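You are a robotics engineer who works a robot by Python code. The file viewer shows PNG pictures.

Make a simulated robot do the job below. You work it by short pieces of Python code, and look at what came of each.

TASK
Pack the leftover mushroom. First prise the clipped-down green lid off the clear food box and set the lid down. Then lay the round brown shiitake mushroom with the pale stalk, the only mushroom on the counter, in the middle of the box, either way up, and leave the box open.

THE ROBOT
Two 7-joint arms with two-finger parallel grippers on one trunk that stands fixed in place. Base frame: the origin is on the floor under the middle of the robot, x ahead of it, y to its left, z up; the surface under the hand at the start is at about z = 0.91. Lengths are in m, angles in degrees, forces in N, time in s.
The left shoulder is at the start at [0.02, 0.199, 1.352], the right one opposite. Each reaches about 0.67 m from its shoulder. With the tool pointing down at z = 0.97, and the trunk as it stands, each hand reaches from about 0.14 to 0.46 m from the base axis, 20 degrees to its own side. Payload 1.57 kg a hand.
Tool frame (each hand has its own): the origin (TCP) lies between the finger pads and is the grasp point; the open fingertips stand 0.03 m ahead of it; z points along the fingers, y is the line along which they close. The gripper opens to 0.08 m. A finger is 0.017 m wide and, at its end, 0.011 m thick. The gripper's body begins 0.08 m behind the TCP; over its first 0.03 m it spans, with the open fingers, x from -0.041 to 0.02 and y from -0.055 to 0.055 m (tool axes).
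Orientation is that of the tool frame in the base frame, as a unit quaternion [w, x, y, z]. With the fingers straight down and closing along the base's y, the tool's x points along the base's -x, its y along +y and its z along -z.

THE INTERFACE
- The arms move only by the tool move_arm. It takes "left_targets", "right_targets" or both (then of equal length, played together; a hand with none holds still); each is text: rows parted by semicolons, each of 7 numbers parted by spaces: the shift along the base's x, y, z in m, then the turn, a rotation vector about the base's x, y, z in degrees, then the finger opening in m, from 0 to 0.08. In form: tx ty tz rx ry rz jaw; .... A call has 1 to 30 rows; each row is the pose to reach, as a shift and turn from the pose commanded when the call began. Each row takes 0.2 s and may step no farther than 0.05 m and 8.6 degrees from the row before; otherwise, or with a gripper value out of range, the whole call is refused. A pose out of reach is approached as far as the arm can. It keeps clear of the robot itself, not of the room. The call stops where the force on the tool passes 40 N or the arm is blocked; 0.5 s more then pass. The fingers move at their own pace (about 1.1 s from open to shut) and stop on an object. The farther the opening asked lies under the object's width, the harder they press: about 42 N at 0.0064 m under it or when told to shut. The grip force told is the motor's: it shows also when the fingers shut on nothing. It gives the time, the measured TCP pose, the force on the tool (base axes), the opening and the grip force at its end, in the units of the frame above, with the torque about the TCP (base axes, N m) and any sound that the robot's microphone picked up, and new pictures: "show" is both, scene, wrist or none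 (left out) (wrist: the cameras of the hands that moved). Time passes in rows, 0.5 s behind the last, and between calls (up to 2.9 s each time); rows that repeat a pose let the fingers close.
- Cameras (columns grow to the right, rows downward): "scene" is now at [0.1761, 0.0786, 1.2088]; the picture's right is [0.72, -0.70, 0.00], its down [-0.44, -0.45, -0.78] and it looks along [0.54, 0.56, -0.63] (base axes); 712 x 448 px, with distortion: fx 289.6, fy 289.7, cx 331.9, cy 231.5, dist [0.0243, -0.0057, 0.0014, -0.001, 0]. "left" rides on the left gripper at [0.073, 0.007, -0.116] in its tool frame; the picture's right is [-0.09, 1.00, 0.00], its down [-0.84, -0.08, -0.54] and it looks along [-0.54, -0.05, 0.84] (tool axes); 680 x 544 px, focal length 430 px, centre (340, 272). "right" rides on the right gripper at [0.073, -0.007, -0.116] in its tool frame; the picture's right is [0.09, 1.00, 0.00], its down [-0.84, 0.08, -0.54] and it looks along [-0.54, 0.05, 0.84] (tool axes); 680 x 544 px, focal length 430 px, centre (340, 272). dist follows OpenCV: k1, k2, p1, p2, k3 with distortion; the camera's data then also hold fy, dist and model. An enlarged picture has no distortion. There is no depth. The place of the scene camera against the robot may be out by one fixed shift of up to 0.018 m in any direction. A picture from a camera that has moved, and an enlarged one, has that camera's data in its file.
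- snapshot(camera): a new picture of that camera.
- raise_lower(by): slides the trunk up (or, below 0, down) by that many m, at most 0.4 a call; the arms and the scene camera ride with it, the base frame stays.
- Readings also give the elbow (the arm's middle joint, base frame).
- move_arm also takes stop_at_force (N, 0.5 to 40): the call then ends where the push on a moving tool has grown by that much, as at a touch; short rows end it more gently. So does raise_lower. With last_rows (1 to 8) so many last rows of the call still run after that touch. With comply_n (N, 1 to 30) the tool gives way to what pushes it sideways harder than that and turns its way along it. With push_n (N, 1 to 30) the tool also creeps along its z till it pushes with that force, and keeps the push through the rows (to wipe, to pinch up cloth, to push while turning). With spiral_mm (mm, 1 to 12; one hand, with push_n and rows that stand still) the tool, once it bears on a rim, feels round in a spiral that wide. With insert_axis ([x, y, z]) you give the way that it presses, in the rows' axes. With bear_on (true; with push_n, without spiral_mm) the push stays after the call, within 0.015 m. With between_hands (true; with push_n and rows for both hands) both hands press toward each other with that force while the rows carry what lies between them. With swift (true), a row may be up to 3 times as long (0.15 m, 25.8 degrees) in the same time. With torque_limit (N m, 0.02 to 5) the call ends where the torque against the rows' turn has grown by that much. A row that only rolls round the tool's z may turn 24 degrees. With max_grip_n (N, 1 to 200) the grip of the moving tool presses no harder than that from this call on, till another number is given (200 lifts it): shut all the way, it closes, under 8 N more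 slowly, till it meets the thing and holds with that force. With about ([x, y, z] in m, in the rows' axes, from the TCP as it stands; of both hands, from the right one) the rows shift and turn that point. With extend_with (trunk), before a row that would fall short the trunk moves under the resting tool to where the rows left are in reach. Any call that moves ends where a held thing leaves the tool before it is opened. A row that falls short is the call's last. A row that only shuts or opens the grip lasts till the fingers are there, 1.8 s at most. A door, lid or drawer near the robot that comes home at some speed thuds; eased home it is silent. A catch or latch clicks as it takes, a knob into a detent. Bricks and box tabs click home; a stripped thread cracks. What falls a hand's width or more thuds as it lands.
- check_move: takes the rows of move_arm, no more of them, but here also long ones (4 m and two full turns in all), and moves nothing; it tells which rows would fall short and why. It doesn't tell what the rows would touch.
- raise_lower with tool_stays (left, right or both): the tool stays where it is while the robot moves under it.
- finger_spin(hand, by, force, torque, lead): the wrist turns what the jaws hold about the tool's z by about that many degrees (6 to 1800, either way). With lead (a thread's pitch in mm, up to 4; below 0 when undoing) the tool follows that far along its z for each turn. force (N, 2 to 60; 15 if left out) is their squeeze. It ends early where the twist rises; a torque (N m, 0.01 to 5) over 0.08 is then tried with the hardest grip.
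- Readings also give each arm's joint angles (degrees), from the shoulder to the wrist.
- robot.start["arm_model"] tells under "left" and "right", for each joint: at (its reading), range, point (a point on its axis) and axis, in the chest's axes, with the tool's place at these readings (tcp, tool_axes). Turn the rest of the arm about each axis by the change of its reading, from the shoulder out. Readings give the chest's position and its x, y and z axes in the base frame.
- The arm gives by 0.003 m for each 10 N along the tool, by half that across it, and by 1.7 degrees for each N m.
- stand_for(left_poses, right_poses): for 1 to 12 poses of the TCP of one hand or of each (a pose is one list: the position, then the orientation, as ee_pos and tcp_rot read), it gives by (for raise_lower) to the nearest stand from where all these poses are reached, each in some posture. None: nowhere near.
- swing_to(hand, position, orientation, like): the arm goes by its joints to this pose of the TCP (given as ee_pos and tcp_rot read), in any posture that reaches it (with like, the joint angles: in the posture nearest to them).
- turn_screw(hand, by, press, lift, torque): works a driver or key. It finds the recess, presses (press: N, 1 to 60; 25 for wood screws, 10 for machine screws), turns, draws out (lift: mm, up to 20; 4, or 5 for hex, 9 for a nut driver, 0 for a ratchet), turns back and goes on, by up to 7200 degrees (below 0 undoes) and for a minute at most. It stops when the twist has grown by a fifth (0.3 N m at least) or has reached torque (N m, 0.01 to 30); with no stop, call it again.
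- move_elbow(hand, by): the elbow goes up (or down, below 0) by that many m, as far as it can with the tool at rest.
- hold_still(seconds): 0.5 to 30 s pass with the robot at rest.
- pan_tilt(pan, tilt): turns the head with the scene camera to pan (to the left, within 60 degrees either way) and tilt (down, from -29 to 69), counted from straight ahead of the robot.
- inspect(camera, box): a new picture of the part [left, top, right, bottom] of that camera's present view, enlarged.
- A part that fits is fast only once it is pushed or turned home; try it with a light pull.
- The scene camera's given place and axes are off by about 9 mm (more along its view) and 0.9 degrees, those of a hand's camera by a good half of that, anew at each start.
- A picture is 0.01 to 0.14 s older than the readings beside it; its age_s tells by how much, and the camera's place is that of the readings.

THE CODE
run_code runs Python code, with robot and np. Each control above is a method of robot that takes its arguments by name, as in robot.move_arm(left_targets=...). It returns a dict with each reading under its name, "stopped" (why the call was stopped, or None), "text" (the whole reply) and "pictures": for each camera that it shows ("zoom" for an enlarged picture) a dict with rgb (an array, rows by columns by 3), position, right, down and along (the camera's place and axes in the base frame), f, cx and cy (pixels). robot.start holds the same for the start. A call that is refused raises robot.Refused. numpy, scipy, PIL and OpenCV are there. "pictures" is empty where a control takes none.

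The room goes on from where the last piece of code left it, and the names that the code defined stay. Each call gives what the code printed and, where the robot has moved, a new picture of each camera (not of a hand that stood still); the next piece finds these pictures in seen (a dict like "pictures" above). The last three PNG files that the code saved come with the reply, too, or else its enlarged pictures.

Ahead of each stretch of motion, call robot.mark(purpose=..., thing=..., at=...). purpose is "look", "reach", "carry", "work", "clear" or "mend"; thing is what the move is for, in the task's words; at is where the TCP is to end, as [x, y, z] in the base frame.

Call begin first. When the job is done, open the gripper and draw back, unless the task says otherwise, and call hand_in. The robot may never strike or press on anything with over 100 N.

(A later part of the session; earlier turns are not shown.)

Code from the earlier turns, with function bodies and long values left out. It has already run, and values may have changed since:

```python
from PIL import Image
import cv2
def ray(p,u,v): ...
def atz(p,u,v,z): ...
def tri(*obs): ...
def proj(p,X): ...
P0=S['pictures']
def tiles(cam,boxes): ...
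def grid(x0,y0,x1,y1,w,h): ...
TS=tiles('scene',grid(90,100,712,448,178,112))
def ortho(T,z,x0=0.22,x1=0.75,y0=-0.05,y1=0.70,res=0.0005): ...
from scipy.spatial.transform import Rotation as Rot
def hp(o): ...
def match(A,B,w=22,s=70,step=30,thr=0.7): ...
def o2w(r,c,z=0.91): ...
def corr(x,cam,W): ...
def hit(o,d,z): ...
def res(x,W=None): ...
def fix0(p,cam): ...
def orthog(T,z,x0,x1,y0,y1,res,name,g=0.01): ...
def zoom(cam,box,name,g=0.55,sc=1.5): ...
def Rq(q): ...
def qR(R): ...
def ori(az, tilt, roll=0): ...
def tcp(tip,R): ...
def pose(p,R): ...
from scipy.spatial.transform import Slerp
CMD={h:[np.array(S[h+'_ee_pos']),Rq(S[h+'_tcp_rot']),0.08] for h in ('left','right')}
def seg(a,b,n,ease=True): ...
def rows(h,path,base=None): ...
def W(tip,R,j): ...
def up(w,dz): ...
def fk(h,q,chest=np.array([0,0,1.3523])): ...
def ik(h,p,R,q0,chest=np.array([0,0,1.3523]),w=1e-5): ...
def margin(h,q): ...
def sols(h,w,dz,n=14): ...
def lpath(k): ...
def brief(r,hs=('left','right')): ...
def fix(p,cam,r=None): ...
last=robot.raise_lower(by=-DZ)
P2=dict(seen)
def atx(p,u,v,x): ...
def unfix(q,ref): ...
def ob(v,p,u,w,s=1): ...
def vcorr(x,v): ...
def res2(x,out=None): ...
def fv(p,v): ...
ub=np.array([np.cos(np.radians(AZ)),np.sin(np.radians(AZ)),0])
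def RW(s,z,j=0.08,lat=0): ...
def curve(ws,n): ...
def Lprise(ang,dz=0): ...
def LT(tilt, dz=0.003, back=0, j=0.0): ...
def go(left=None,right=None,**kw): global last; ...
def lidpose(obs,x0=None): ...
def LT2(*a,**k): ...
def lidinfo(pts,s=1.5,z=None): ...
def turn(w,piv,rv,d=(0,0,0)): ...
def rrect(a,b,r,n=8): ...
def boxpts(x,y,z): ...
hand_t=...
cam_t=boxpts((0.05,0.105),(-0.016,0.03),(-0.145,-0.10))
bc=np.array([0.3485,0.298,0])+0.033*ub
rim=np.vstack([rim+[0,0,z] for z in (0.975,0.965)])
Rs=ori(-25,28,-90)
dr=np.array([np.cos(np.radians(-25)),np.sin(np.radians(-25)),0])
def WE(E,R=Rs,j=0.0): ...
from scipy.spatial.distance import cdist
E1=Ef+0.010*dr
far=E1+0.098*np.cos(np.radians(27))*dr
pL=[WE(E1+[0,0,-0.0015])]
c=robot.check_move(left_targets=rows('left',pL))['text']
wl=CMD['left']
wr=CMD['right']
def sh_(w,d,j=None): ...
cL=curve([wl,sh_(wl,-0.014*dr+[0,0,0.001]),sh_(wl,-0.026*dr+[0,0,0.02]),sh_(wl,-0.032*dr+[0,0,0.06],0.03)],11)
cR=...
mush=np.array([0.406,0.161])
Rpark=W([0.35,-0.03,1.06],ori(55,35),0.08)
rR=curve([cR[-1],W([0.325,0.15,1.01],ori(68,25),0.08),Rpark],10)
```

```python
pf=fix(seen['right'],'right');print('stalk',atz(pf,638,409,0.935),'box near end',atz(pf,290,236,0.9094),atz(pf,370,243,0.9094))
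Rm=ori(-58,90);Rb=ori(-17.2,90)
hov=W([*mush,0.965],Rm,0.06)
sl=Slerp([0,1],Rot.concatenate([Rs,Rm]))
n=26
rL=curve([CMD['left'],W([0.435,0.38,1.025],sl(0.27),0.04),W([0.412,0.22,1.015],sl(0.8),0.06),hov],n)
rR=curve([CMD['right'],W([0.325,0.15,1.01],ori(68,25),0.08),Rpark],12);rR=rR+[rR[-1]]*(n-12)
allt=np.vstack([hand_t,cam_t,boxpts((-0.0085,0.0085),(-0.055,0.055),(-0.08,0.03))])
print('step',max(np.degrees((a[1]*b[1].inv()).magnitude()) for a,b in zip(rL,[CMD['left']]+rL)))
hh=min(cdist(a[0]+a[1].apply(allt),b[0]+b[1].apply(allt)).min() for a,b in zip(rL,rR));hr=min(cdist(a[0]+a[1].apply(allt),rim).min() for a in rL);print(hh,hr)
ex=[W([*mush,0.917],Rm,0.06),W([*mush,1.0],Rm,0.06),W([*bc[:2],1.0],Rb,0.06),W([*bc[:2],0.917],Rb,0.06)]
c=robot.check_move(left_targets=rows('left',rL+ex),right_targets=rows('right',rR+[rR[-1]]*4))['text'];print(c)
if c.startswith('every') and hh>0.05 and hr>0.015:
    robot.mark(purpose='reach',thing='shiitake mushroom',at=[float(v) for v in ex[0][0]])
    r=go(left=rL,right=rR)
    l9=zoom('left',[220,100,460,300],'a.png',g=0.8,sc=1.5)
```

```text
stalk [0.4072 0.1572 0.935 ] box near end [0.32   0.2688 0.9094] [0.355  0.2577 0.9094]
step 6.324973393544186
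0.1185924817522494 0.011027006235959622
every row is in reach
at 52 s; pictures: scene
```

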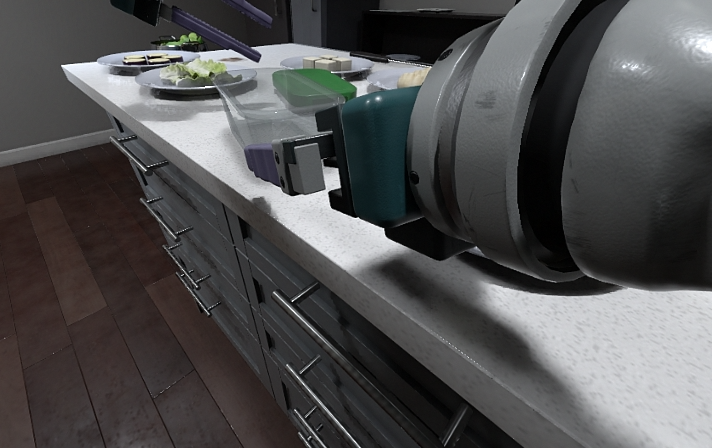

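```python
n=21
rL=curve([CMD['left'],W([0.438,0.385,1.03],sl(0.25),0.035),W([0.412,0.22,1.015],sl(0.8),0.06),hov],n)
rR=curve([CMD['right'],W([0.325,0.15,1.01],ori(68,25),0.08),Rpark],11);rR=rR+[rR[-1]]*(n-11)
def hpts(w):
    f=w[2]/2+0.017;return w[0]+w[1].apply(np.vstack([hand_t,cam_t,boxpts((-0.0085,0.0085),(-f,f),(-0.08,0.03))]))
print('step',max(np.degrees((a[1]*b[1].inv()).magnitude()) for a,b in zip(rL,[CMD['left']]+rL)))
hh=min(cdist(hpts(a),hpts(b)).min() for a,b in zip(rL,rR));hr=min(cdist(hpts(a),rim).min() for a in rL);print(hh,hr)
c=robot.check_move(left_targets=rows('left',rL+ex),right_targets=rows('right',rR+[rR[-1]]*4))['text'];print(c)
if c.startswith('every') and hh>0.05 and hr>0.015:
    robot.mark(purpose='reach',thing='shiitake mushroom',at=[float(v) for v in ex[0][0]])
    r=go(left=rL,right=rR)
    l9=zoom('left',[220,80,460,280],'a.png',g=0.8,sc=1.5)
    s9=zoom('scene',[360,110,560,240],'b.png',g=0.8,sc=1.5)
```

```text
step 7.836642134942621
0.11864938156757357 0.026506783593346777
every row is in reach
t 56.2 stopped None
left tip [0.4072 0.1607 0.9628] az 34.6 tilt 89.7 F [-0.9, 0.9, -0.1] T [-0.02, 0.01, 0.0] w 0.0582 g 0.0 q [79.6, 30.4, -70.4, 79.3, -102.0, 102.1, -11.6]
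right tip [ 0.3492 -0.0306  1.0621] az 55.1 tilt 34.9 F [-0.3, 0.8, 0.7] T [-0.01, 0.0, -0.02] w 0.0798 g 0.0 q [60.3, 56.9, -54.4, 137.3, -112.8, 56.4, 22.6]
  | left joints allow a turn about the tool's z of: [160.0, -190.0]
  | right joints allow a turn about the tool's z of: [180.0, -200.0]
  | chest position: [-0.0005, -0.0009, 1.1929]
at 56 s; pictures: scene, right, left, a.png, b.png
```

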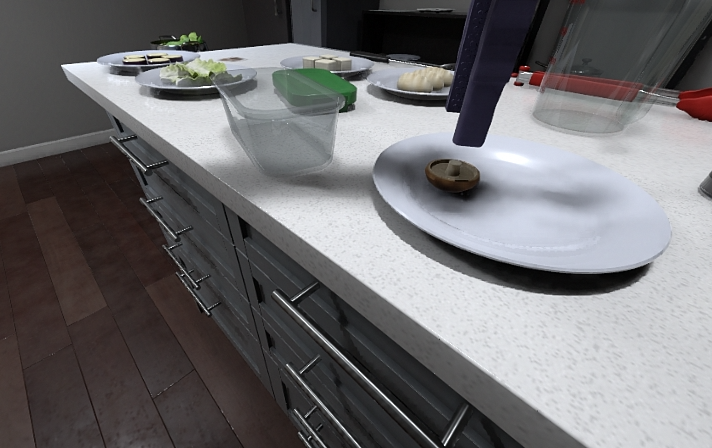

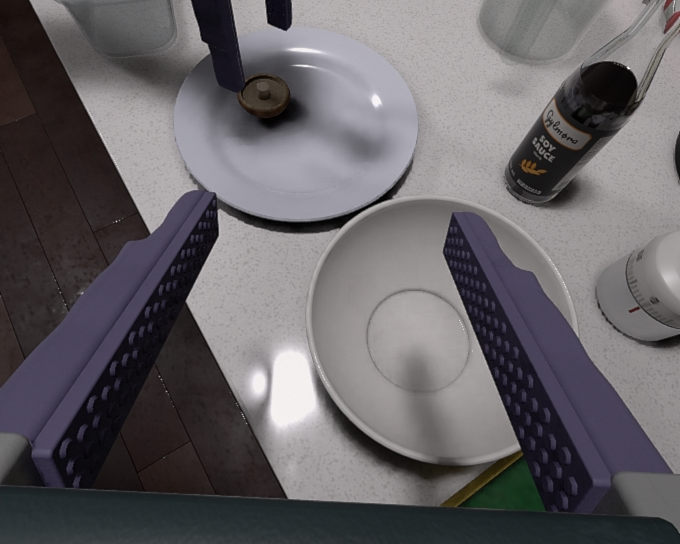

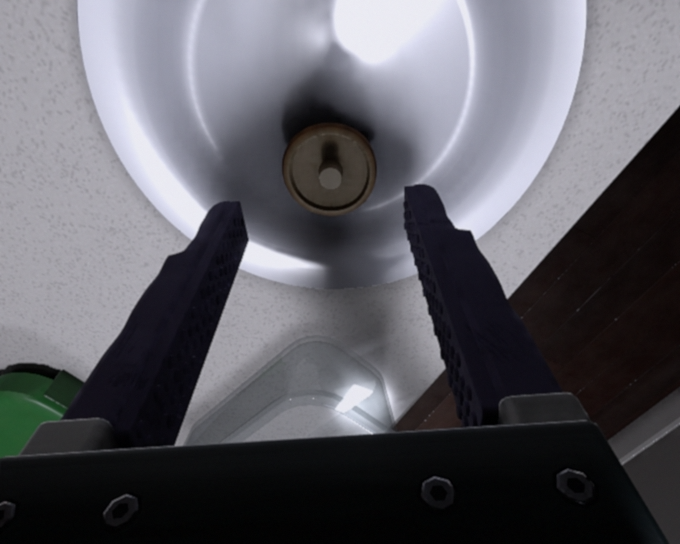

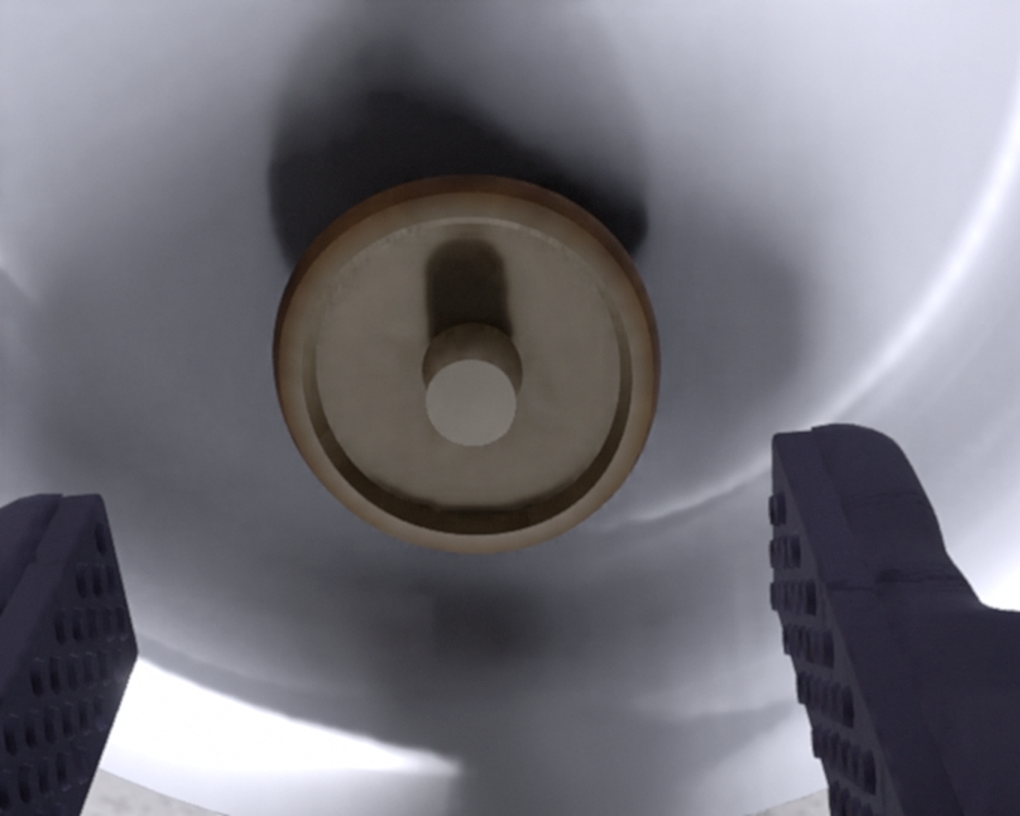

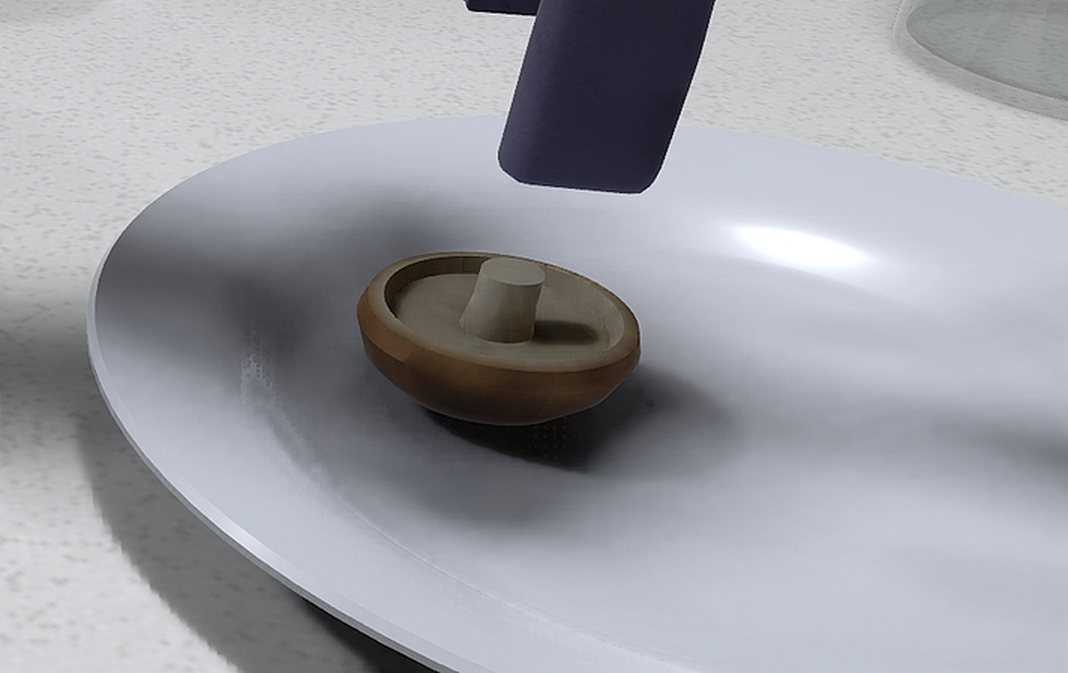

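```python
L9=fix(l9,'left');S9=fix(s9,'scene')
print(tri((L9,471/1.5,402/1.5),(S9,513/1.5,271/1.5)))
mc=atz(L9,467/1.5,362/1.5,0.926);print(mc,np.linalg.norm(atz(L9,274/1.5,362/1.5,0.926)-atz(L9,660/1.5,362/1.5,0.926)))
print('box',[atz(fix(seen['scene'],'scene'),u,v,0.9094) for u,v in [(285,177),(322,172)]])
if np.linalg.norm(mc[:2]-mush)<0.005:
    mxy=(mc[:2]+mush)/2
    g=W([*mxy,0.918],Rm,0.056)
    robot.mark(purpose='reach',thing='shiitake mushroom',at=[float(v) for v in g[0]])
    r=go(left=seg(CMD['left'],g,6)+[[g[0],g[1],0.0]],max_grip_n=7)
    l10=zoom('left',[220,130,460,330],'a.png',g=0.7,sc=1.5)
    s10=zoom('scene',[360,110,560,240],'b.png',g=0.7,sc=1.5)
    r10=zoom('right',[190,30,350,160],'c.png',g=0.7,sc=1.5)
```

```text
(array([0.4067, 0.1567, 0.9352]), [0.0001, 0.0001])
[0.4077 0.1561 0.926 ] 0.04190873163550325
box [array([0.323 , 0.2696, 0.9094]), array([0.3536, 0.2537, 0.9094])]
at 56 s; pictures: none, as the robot has not moved
```

```python
a=P2['scene']['rgb'];b=robot.snapshot(camera='scene')['pictures']['scene']
g1=cv2.cvtColor(robot.start['pictures']['scene']['rgb'],cv2.COLOR_RGB2GRAY)
TN=[fix(p,'scene') for p in tiles('scene',grid(190,40,712,300,178,112))]
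TRn=[fix(p,'right') for p in tiles('right',grid(40,0,680,480,226,180))]
o0=ortho([fv(p,'S0') for p in TS],0.923,0.26,0.60,-0.05,0.30,0.0005);o1=ortho(TN,0.923,0.26,0.60,-0.05,0.30,0.0005)
Image.fromarray(np.dstack([o0[...,1],o1[...,1],o1[...,1]])).save('a.png')
o0=ortho([fv(P0['right'],'R0')],0.923,0.26,0.60,-0.25,0.30,0.0005);o1=ortho(TRn,0.923,0.26,0.60,-0.25,0.30,0.0005)
Image.fromarray(np.dstack([o0[...,1],o1[...,1],o1[...,1]])).save('b.png')
orthog(TN,0.9094,0.27,0.58,0.2,0.56,0.0004,'c.png',g=0.02)
```

```text
at 56 s; pictures: a.png, b.png, c.png
```

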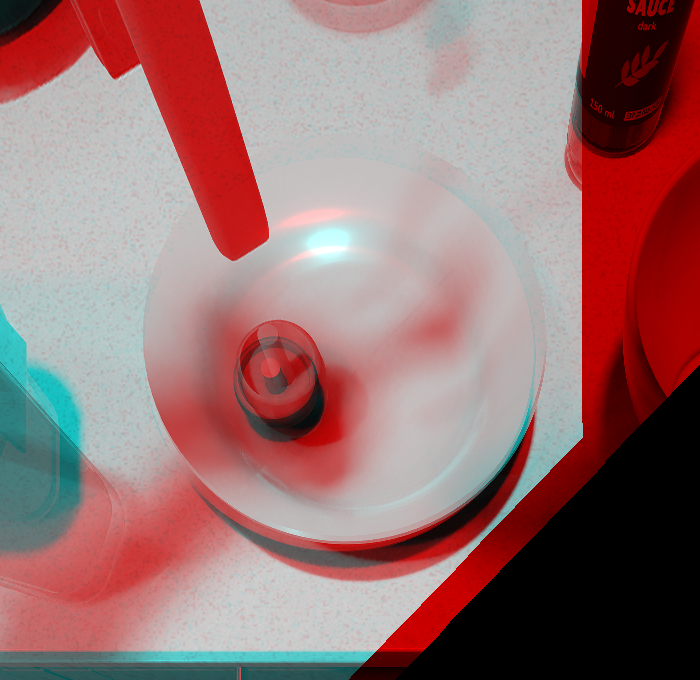

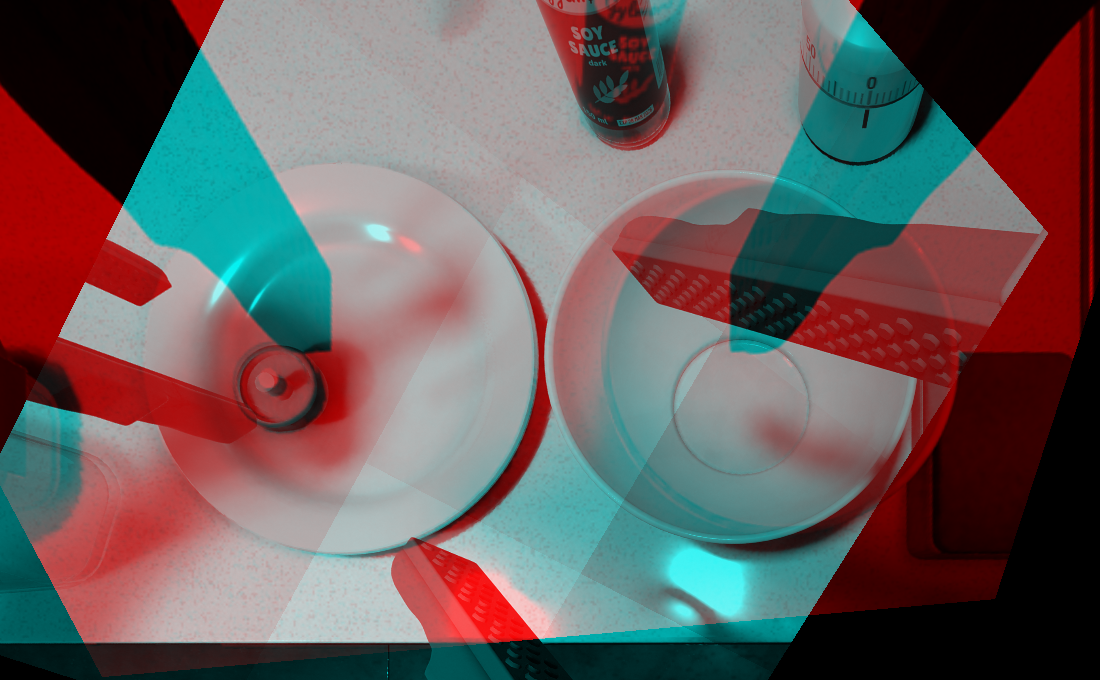

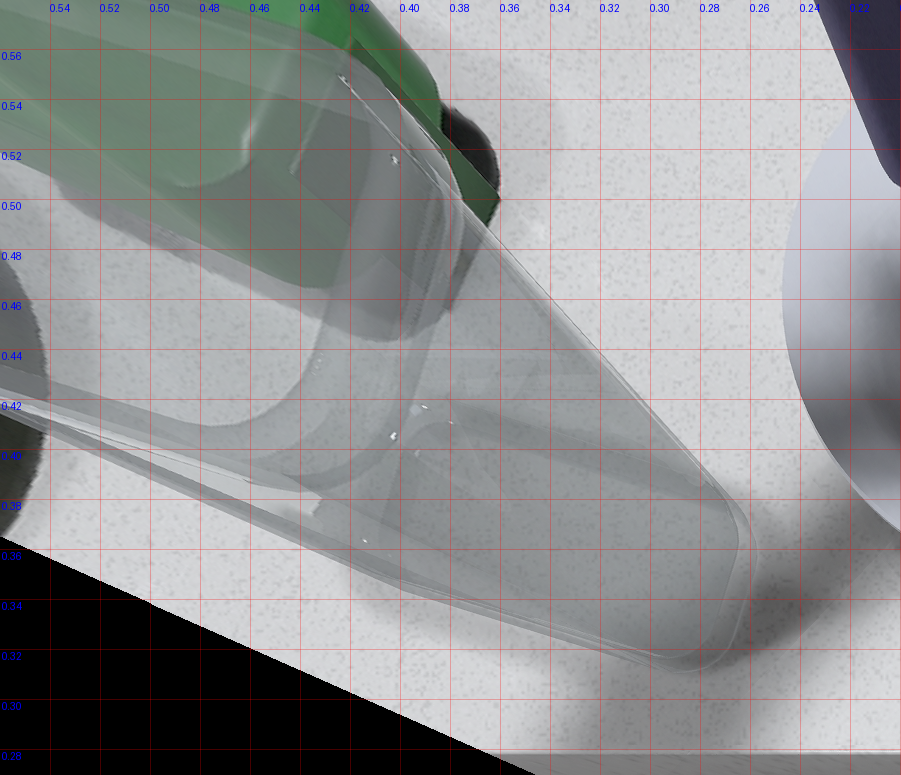

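```python
RL=Rq(last['left_tcp_rot']);pl=np.array(last['left_ee_pos']);ff=[]
for u,v in [(100,495),(138,655),(773,434),(772,595)]:
    o,dd=ray(L9,u/1.5,v/1.5);o=RL.inv().apply(o-pl);dd=RL.inv().apply(dd);ff.append(o+dd*(0.0294-o[2])/dd[2])
fb=np.mean(ff,0)-[0,0,0.0294];mc2=mc-RL.apply(fb);print(fb,mc2,atz(fix(seen['right'],'right'),263,87,0.935))
mxy=0.7*mc2[:2]+0.3*mush
g=W([*mxy,0.9185],Rm,0.056)
robot.mark(purpose='reach',thing='shiitake mushroom',at=[float(v) for v in g[0]])
r=go(left=seg(CMD['left'],g,6)+[[g[0],g[1],0.0]],max_grip_n=7)
l10=zoom('left',[220,130,460,330],'a.png',g=0.7,sc=1.5)
s10=zoom('scene',[360,110,560,240],'b.png',g=0.7,sc=1.5)
r10=zoom('right',[190,30,350,160],'c.png',g=0.7,sc=1.5)
```

```text
[-0.0002  0.0002 -0.    ] [0.408 0.156 0.926] [0.4043 0.1561 0.935 ]
t 59.2 stopped None
left tip [0.4087 0.1577 0.9172] az 4.9 tilt 89.6 F [0.1, -0.4, -0.1] T [0.0, 0.01, -0.01] w 0.0389 g 6.5 q [74.4, 29.8, -72.8, 78.0, -105.4, 96.0, -12.3]
right tip [ 0.3493 -0.0307  1.062 ] az 55.1 tilt 34.9 F [0.5, -0.4, 0.0] T [-0.02, 0.02, -0.02] w 0.0798 g 0.1 q [60.3, 56.9, -54.4, 137.3, -112.9, 56.4, 22.6]
  | left joints allow a turn about the tool's z of: [160.0, -190.0]
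  | chest position: [-0.0005, -0.0009, 1.1929]
at 59 s; pictures: scene, left, a.png, b.png, c.png
```

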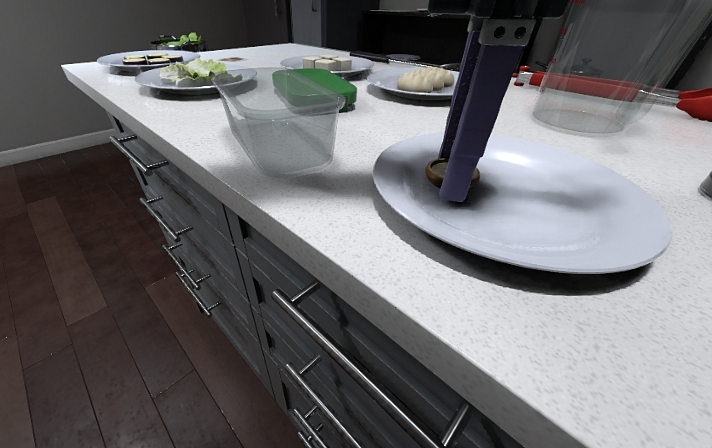

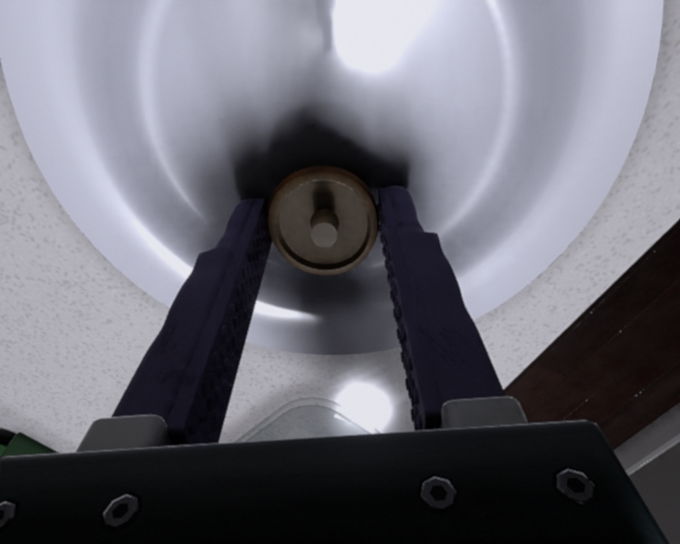

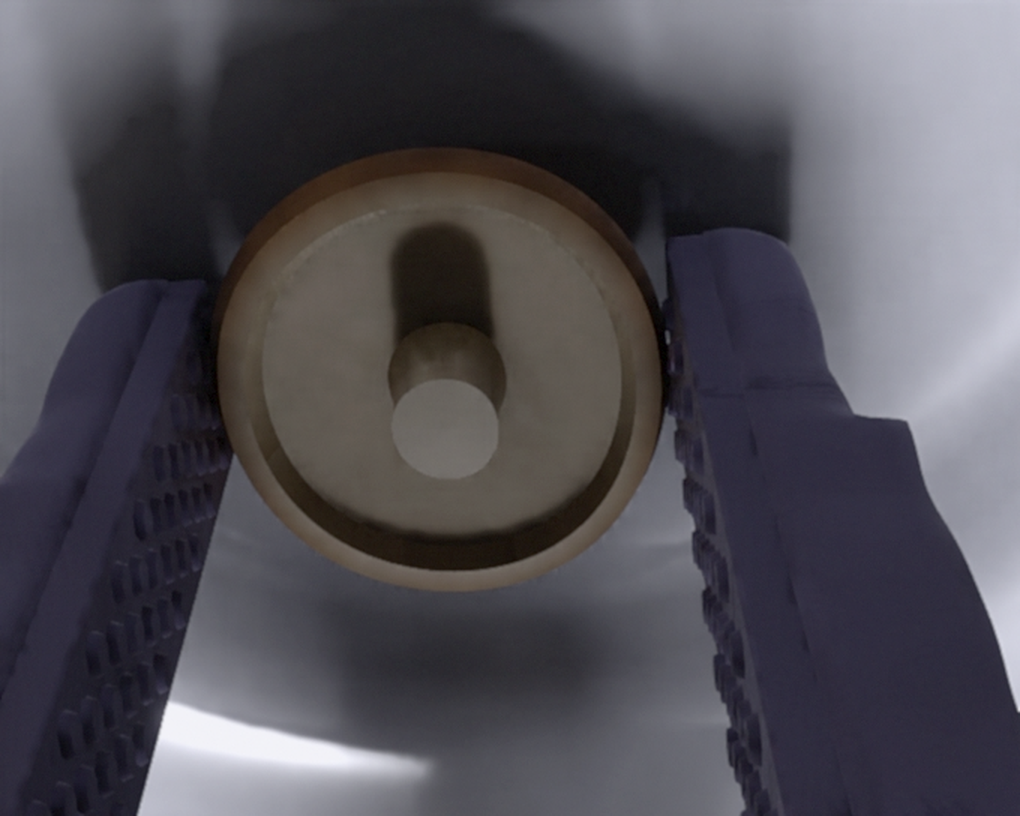

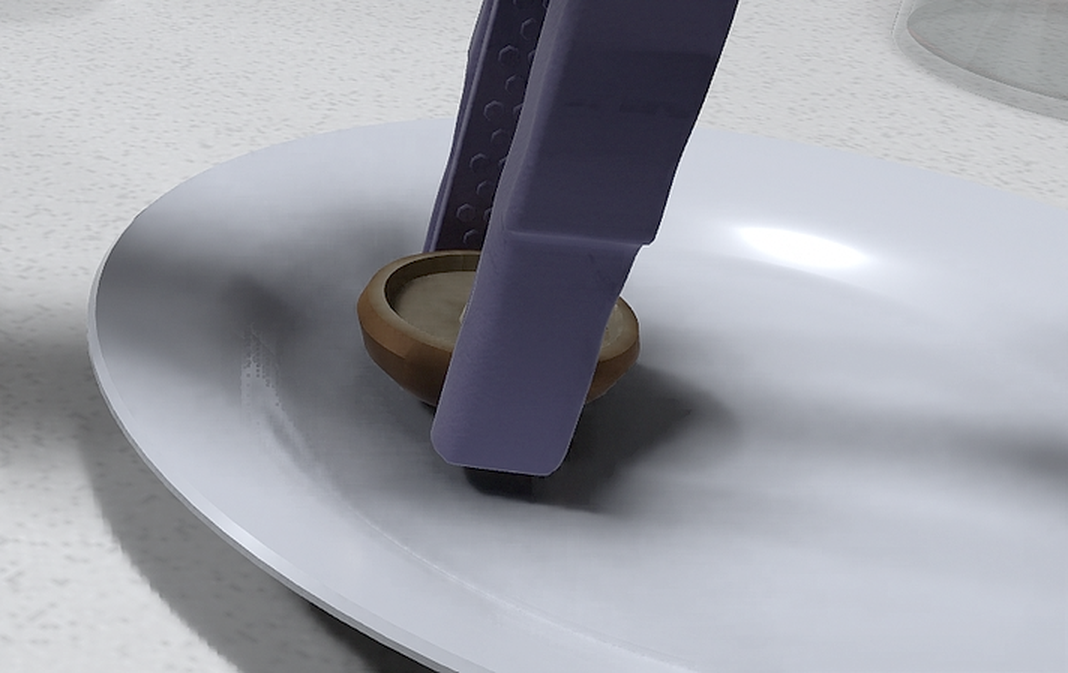

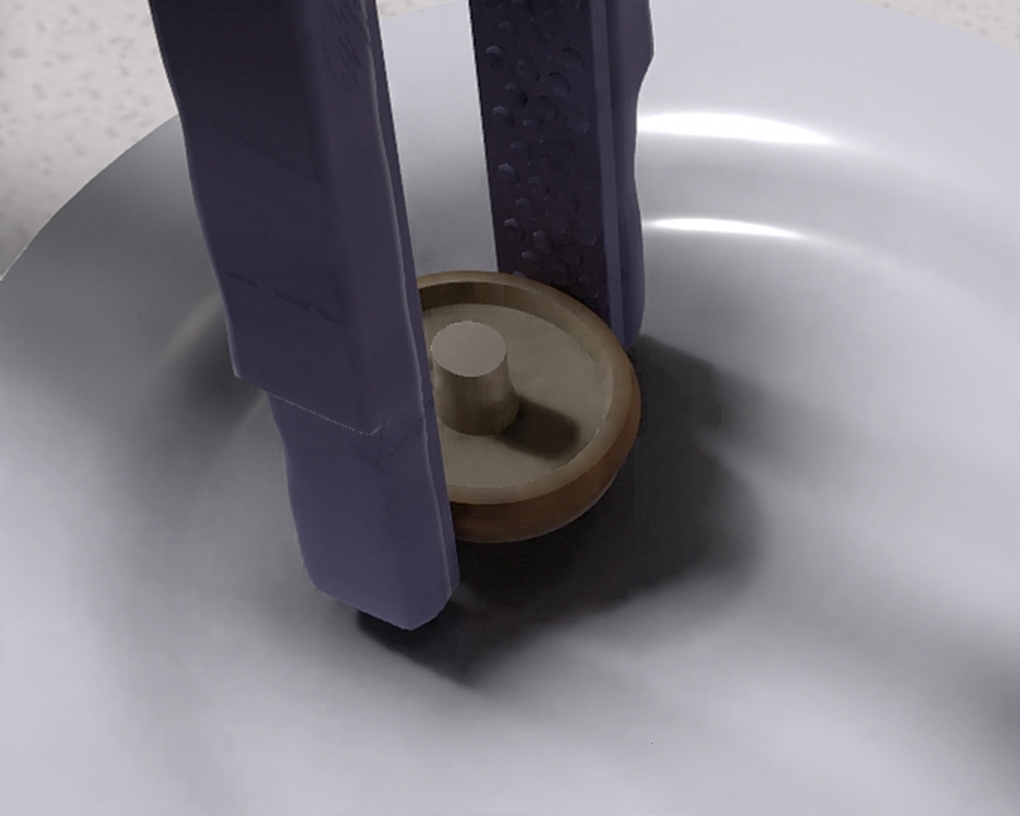

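```python
bxy=np.array([0.3582,0.3315])
sl2=Slerp([0,1],Rot.concatenate([Rm,Rb]))
pL=curve([CMD['left'],W([*(mxy+[-0.001,0.004]),0.96],sl2(0.05),0),W([0.392,0.215,1.003],sl2(0.4),0),W([0.366,0.305,1.005],sl2(0.93),0),W([*bxy,0.985],Rb,0)],14)
c=robot.check_move(left_targets=rows('left',pL+[W([*bxy,0.915],Rb,0)]))['text'];print(c,min(cdist(hpts([a[0],a[1],0.04]),rim).min() for a in pL))
if c.startswith('every'):
    robot.mark(purpose='carry',thing='shiitake mushroom',at=[float(v) for v in W([*bxy,0.917],Rb,0)[0]])
    r=go(left=pL)
    l11=zoom('left',[80,20,600,400],'a.png',g=0.9,sc=2)
    orthog([fix(l11,'left')],0.972,0.28,0.45,0.22,0.44,0.0002,'b.png')
```

```text
every row is in reach 0.029146604457654678
t 62.4 stopped None
left tip [0.3574 0.3311 0.9849] az 67.5 tilt 89.5 F [0.9, 0.4, -1.4] T [-0.01, 0.01, -0.01] w 0.0384 g 6.5 q [83.7, 63.0, -73.5, 89.4, -93.4, 100.8, 8.8]
right tip [ 0.3493 -0.0307  1.0621] az 55.1 tilt 34.9 F [0.1, -0.1, -0.4] T [-0.01, -0.03, 0.02] w 0.0798 g 0.3 q [60.5, 56.9, -54.3, 137.3, -112.6, 56.5, 22.6]
  | left joints allow a turn about the tool's z of: [180.0, -160.0]
  | chest position: [-0.0008, 0.0005, 1.1905]
at 62 s; pictures: scene, left, a.png, b.png
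```

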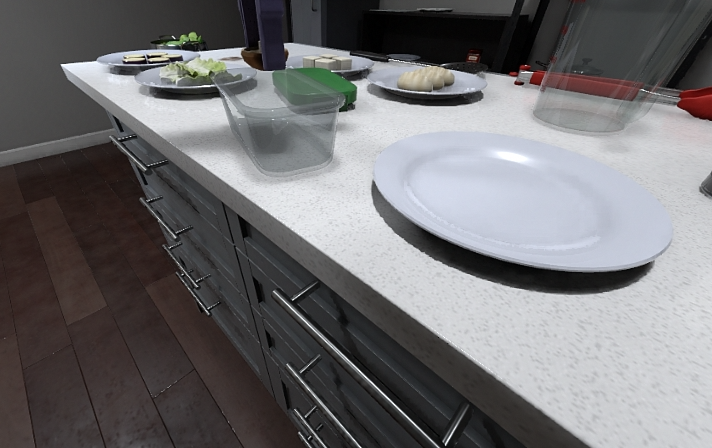

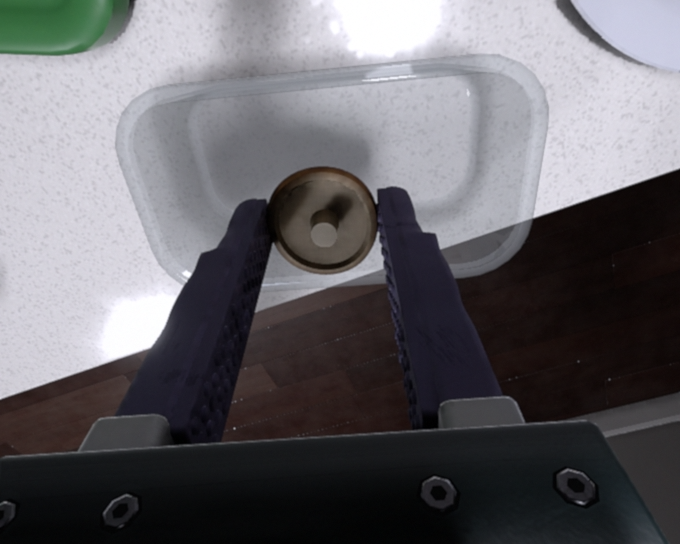

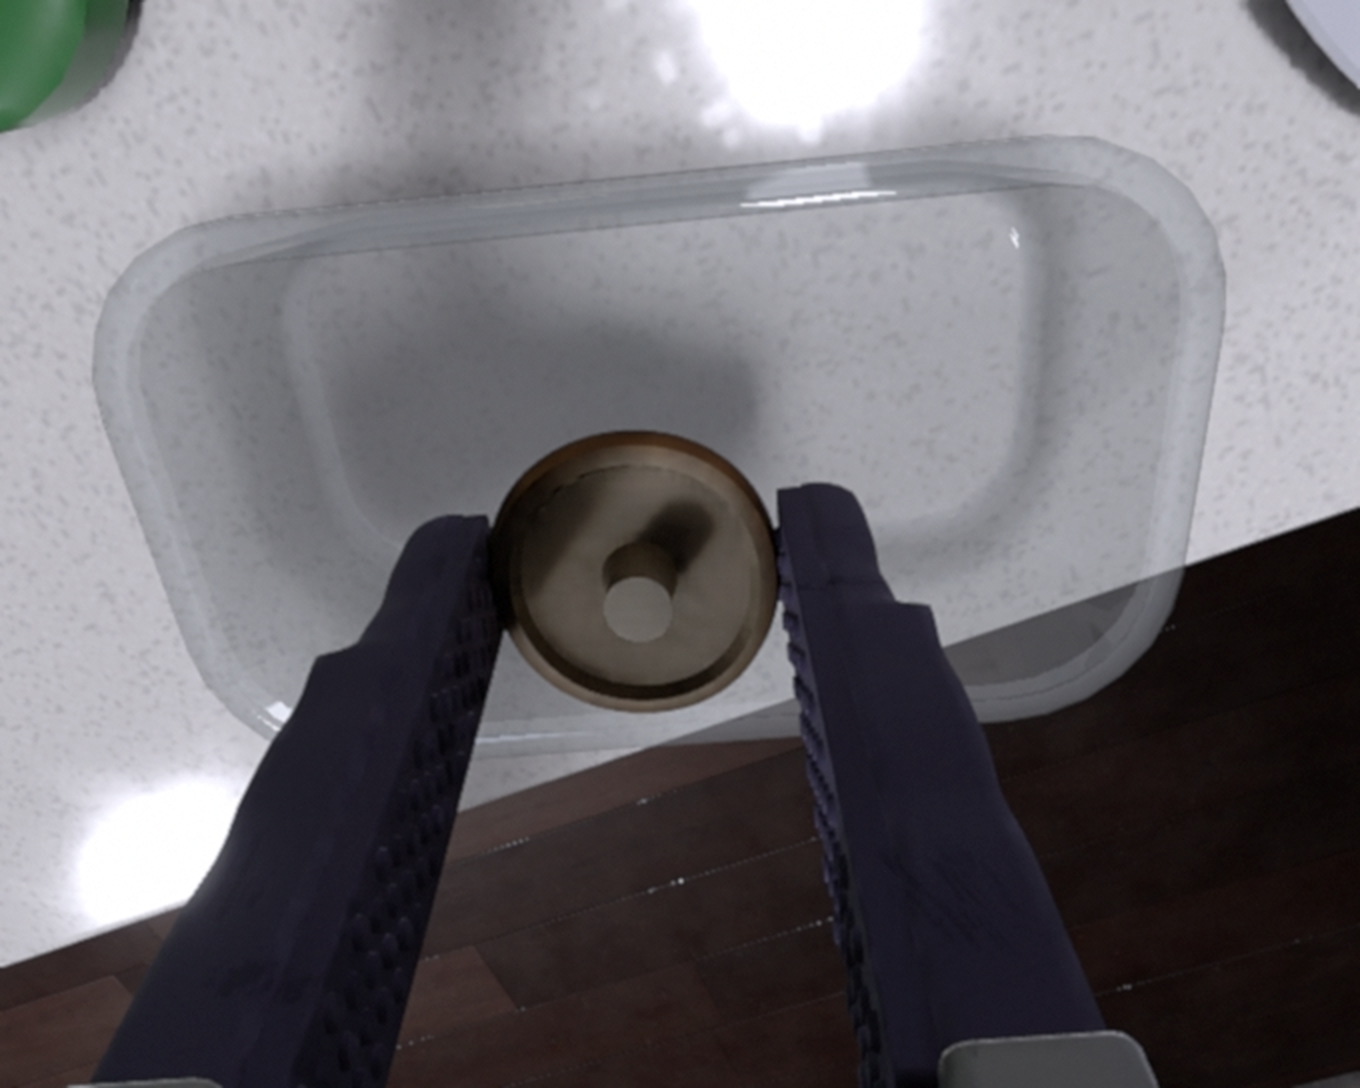

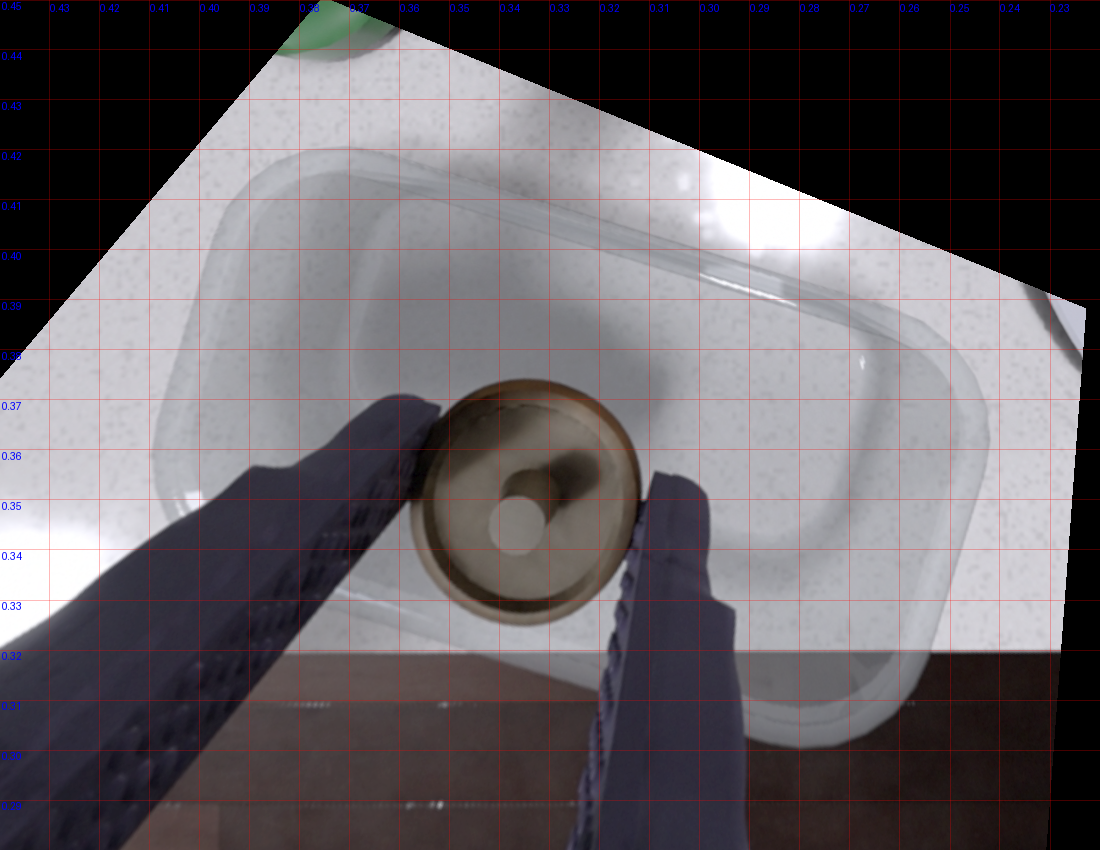

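```python
bxy=np.array([0.3605,0.3268])
robot.mark(purpose='carry',thing='shiitake mushroom',at=[float(v) for v in W([*bxy,0.916],Rb,0)[0]])
r=go(left=curve([CMD['left'],W([*bxy,0.95],Rb,0),W([*bxy,0.924],Rb,0)],6))
r=go(left=seg(CMD['left'],W([*bxy,0.9152],Rb,0),4,ease=False),stop_at_force=2.5)
l11=zoom('left',[60,20,620,420],'a.png',g=0.8,sc=1.5)
s11=zoom('scene',[200,60,360,190],'b.png',g=1.0,sc=1.5)
```

```text
t 64.1 stopped None
left tip [0.3599 0.3247 0.9222] az 81.5 tilt 89.5 F [0.3, -0.4, -0.8] T [-0.03, -0.02, -0.02] w 0.0384 g 5.6 q [75.3, 62.5, -76.3, 89.8, -97.1, 90.6, 9.6]
right tip [ 0.3492 -0.0307  1.062 ] az 55.1 tilt 34.9 F [-0.2, 0.3, -0.2] T [-0.02, 0.0, -0.03] w 0.0798 g 0.0 q [60.5, 56.9, -54.3, 137.3, -112.6, 56.5, 22.6]
  | left joints allow a turn about the tool's z of: [180.0, -160.0]
  | chest position: [-0.0008, 0.0005, 1.1905]
resync left
t 65.5 stopped stopped in row 4 (left hand): the force on the tool changed by as much as was asked; the commanded pose now lies on the row's line, as far along as the tool got
left tip [0.3601 0.3256 0.9179] az 67.5 tilt 89.5 F [-0.8, -0.4, -0.3] T [0.01, -0.03, 0.01] w 0.0384 g 5.9 q [74.6, 62.3, -76.4, 89.3, -97.5, 89.8, 9.3]
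right tip [ 0.3492 -0.0307  1.062 ] az 55.1 tilt 34.9 F [-0.1, 0.5, 0.6] T [-0.03, 0.0, 0.04] w 0.0798 g 0.1 q [60.5, 56.9, -54.3, 137.3, -112.6, 56.5, 22.6]
  | left joints allow a turn about the tool's z of: [180.0, -160.0]
  | chest position: [-0.0008, 0.0005, 1.1904]
  | stopped in row 4 (left hand): the force on the tool changed by as much as was asked; the commanded pose now lies on the row's line, as far along as the tool got
at 65 s; pictures: scene, left, a.png, b.png
```

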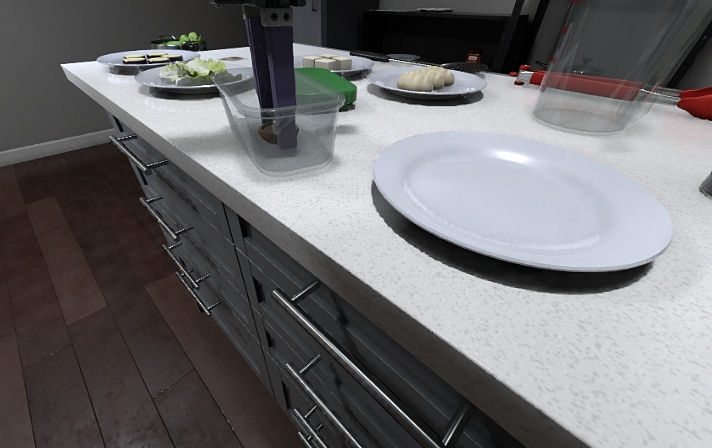

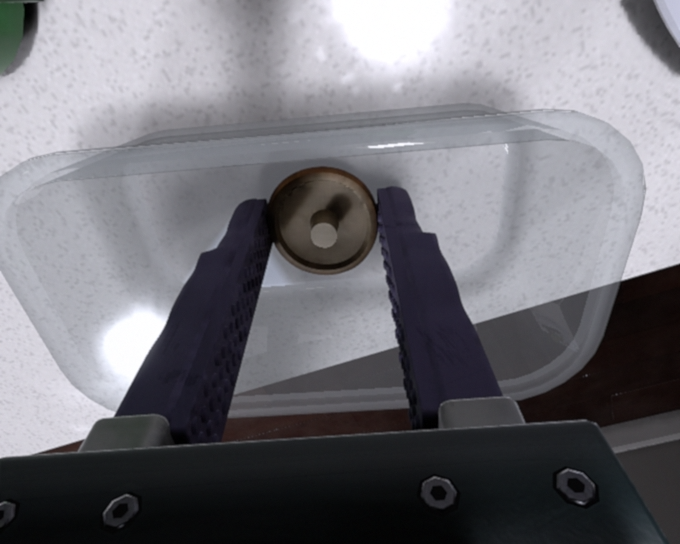

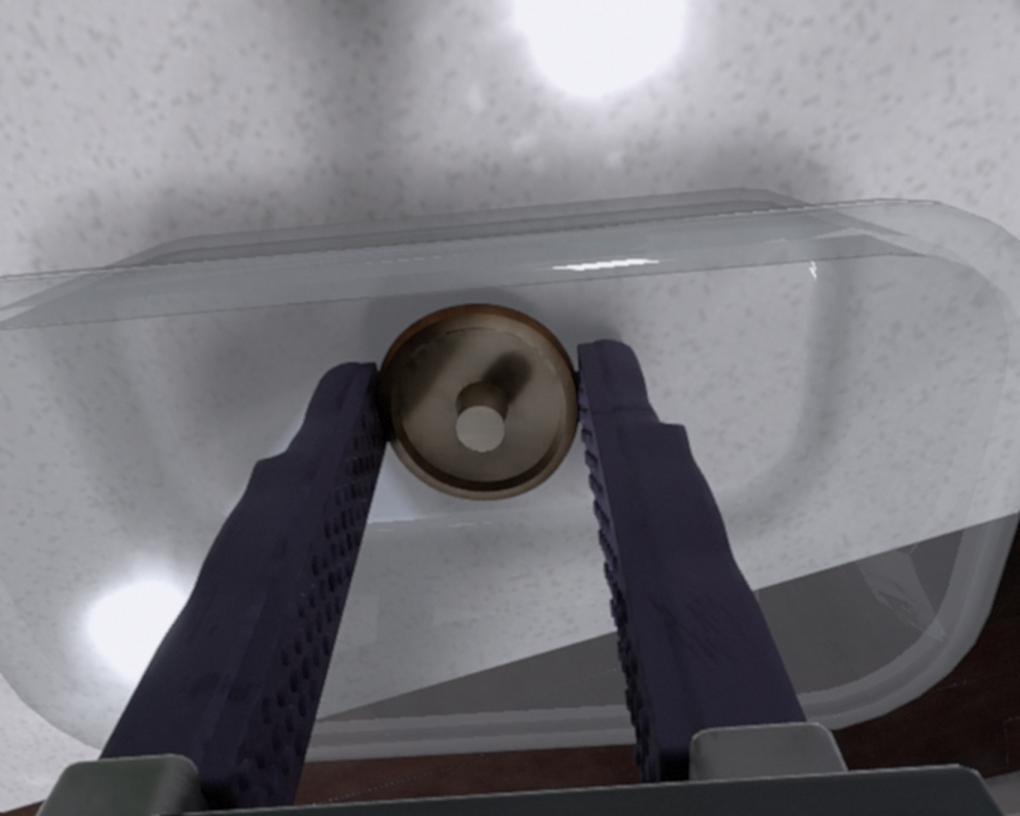

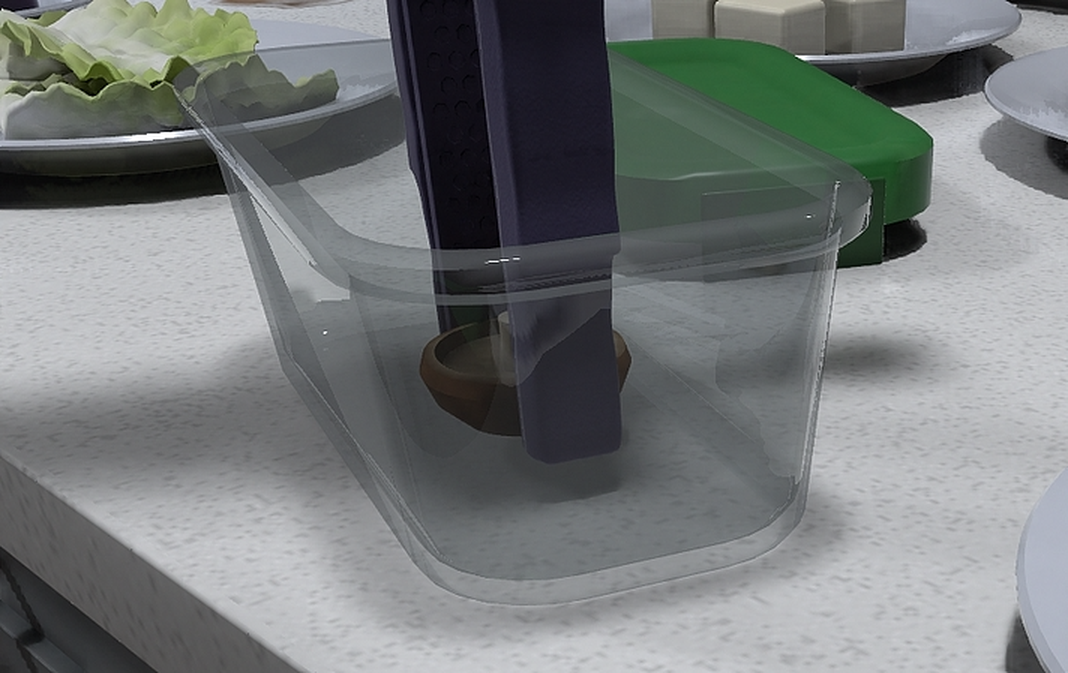

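```python
w=CMD['left'];o=sh_(w,[0,0,-0.001],0.056)
pL=[o,o,o]+curve([o,sh_(o,[0,0,0.075],0.058),sh_(o,[-0.015,0.005,0.135],0.08)],9)
for q in pL:
    if q[0][2]-0.03<0.98: q[2]=0.056
c=robot.check_move(left_targets=rows('left',pL))['text'];print(c)
if c.startswith('every'):
    robot.mark(purpose='clear',thing='shiitake mushroom',at=[float(v) for v in pL[-1][0]])
    r=go(left=pL)
    l12=zoom('left',[100,0,560,300],'a.png',g=0.9,sc=1.5)
    s12=zoom('scene',[60,30,500,200],'b.png',g=1.0,sc=2)
    orthog([fix(l12,'left')],0.9255,0.28,0.45,0.22,0.44,0.0002,'c.png')
```

```text
left hand would fall short: row 12 (row 12: the arm would meet the robot's body; short by 0.008 m and 0.0 degrees; another posture of the arm reaches the last pose; with extend_with the robot looks for a place from which the rows are in reach)
at 65 s; pictures: scene
```

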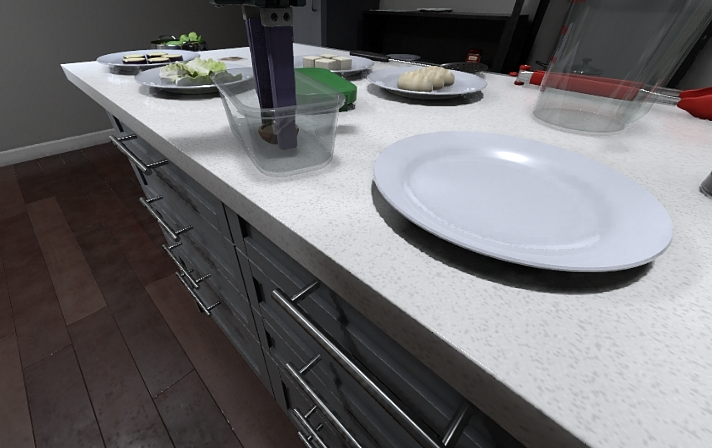

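```python
e=sh_(o,[-0.015,0.005,0.145],0.08);e[1]=Rot.from_rotvec([0,-np.radians(14),0])*e[1]
pL=[o,o,o]+curve([o,sh_(o,[0,0,0.075],0.056),e],10)
c=robot.check_move(left_targets=rows('left',pL))['text'];print(c)
if c.startswith('every'):
    robot.mark(purpose='clear',thing='shiitake mushroom',at=[float(v) for v in pL[-1][0]])
    r=go(left=pL)
    l12=zoom('left',[100,60,560,380],'a.png',g=0.9,sc=1.5)
    s12=zoom('scene',[60,30,500,200],'b.png',g=1.0,sc=2)
    orthog([fix(l12,'left')],0.971,0.28,0.45,0.22,0.44,0.0002,'c.png')
```

```text
left hand would fall short: row 11, 12, 13 (row 11: the arm would meet the robot's body; short by 0.014 m and 3.0 degrees; the last pose is in reach with the trunk moved by 0.05 m; with extend_with the robot looks for a place from which the rows are in reach)
at 65 s; pictures: scene
```

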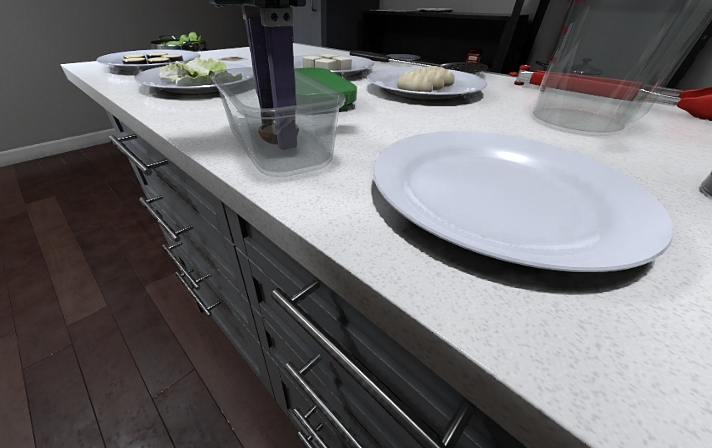

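```python
o=sh_(w,[0,0,-0.001],0.07)
robot.mark(purpose='clear',thing='shiitake mushroom',at=[float(v) for v in o[0]+[0,0,0.16]])
r=go(left=[o])
if r['left_grip_width']>0.055:
    last=robot.raise_lower(by=0.16);brief(last)
    l12=zoom('left',[140,0,520,260],'a.png',g=0.9,sc=1.5)
    s12=zoom('scene',[190,130,420,310],'b.png',g=1.0,sc=1.5)
    orthog([fix(l12,'left')],0.971,0.28,0.45,0.22,0.44,0.0002,'c.png')
```

```text
t 66.3 stopped None
left tip [0.3607 0.3251 0.9166] az 67.5 tilt 89.5 F [-0.7, -1.0, -0.2] T [0.0, 0.0, 0.0] w 0.0694 g 0.0 q [74.4, 62.3, -76.5, 89.3, -97.5, 89.6, 9.3]
right tip [ 0.3493 -0.0307  1.062 ] az 55.1 tilt 34.9 F [0.4, -0.6, 0.6] T [0.01, 0.02, -0.03] w 0.0798 g 0.1 q [60.5, 56.9, -54.3, 137.3, -112.6, 56.5, 22.6]
  | left joints allow a turn about the tool's z of: [180.0, -160.0]
  | chest position: [-0.0008, 0.0005, 1.1905]
t 69.0 stopped None
left tip [0.3609 0.3266 1.0763] az 81.5 tilt 89.5 F [-0.3, -0.4, 0.4] T [0.0, 0.01, -0.01] w 0.0694 g 0.2 q [74.7, 62.3, -76.7, 89.2, -97.4, 89.6, 9.2]
right tip [ 0.3486 -0.0312  1.2223] az 55.1 tilt 34.9 F [-0.4, 0.2, -0.1] T [-0.01, 0.03, -0.03] w 0.0798 g 0.0 q [60.8, 57.0, -54.5, 137.3, -112.6, 56.4, 22.8]
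  | chest position: [-0.0003, -0.0004, 1.3509]
at 69 s; pictures: scene, right, left, a.png, b.png, c.png
```

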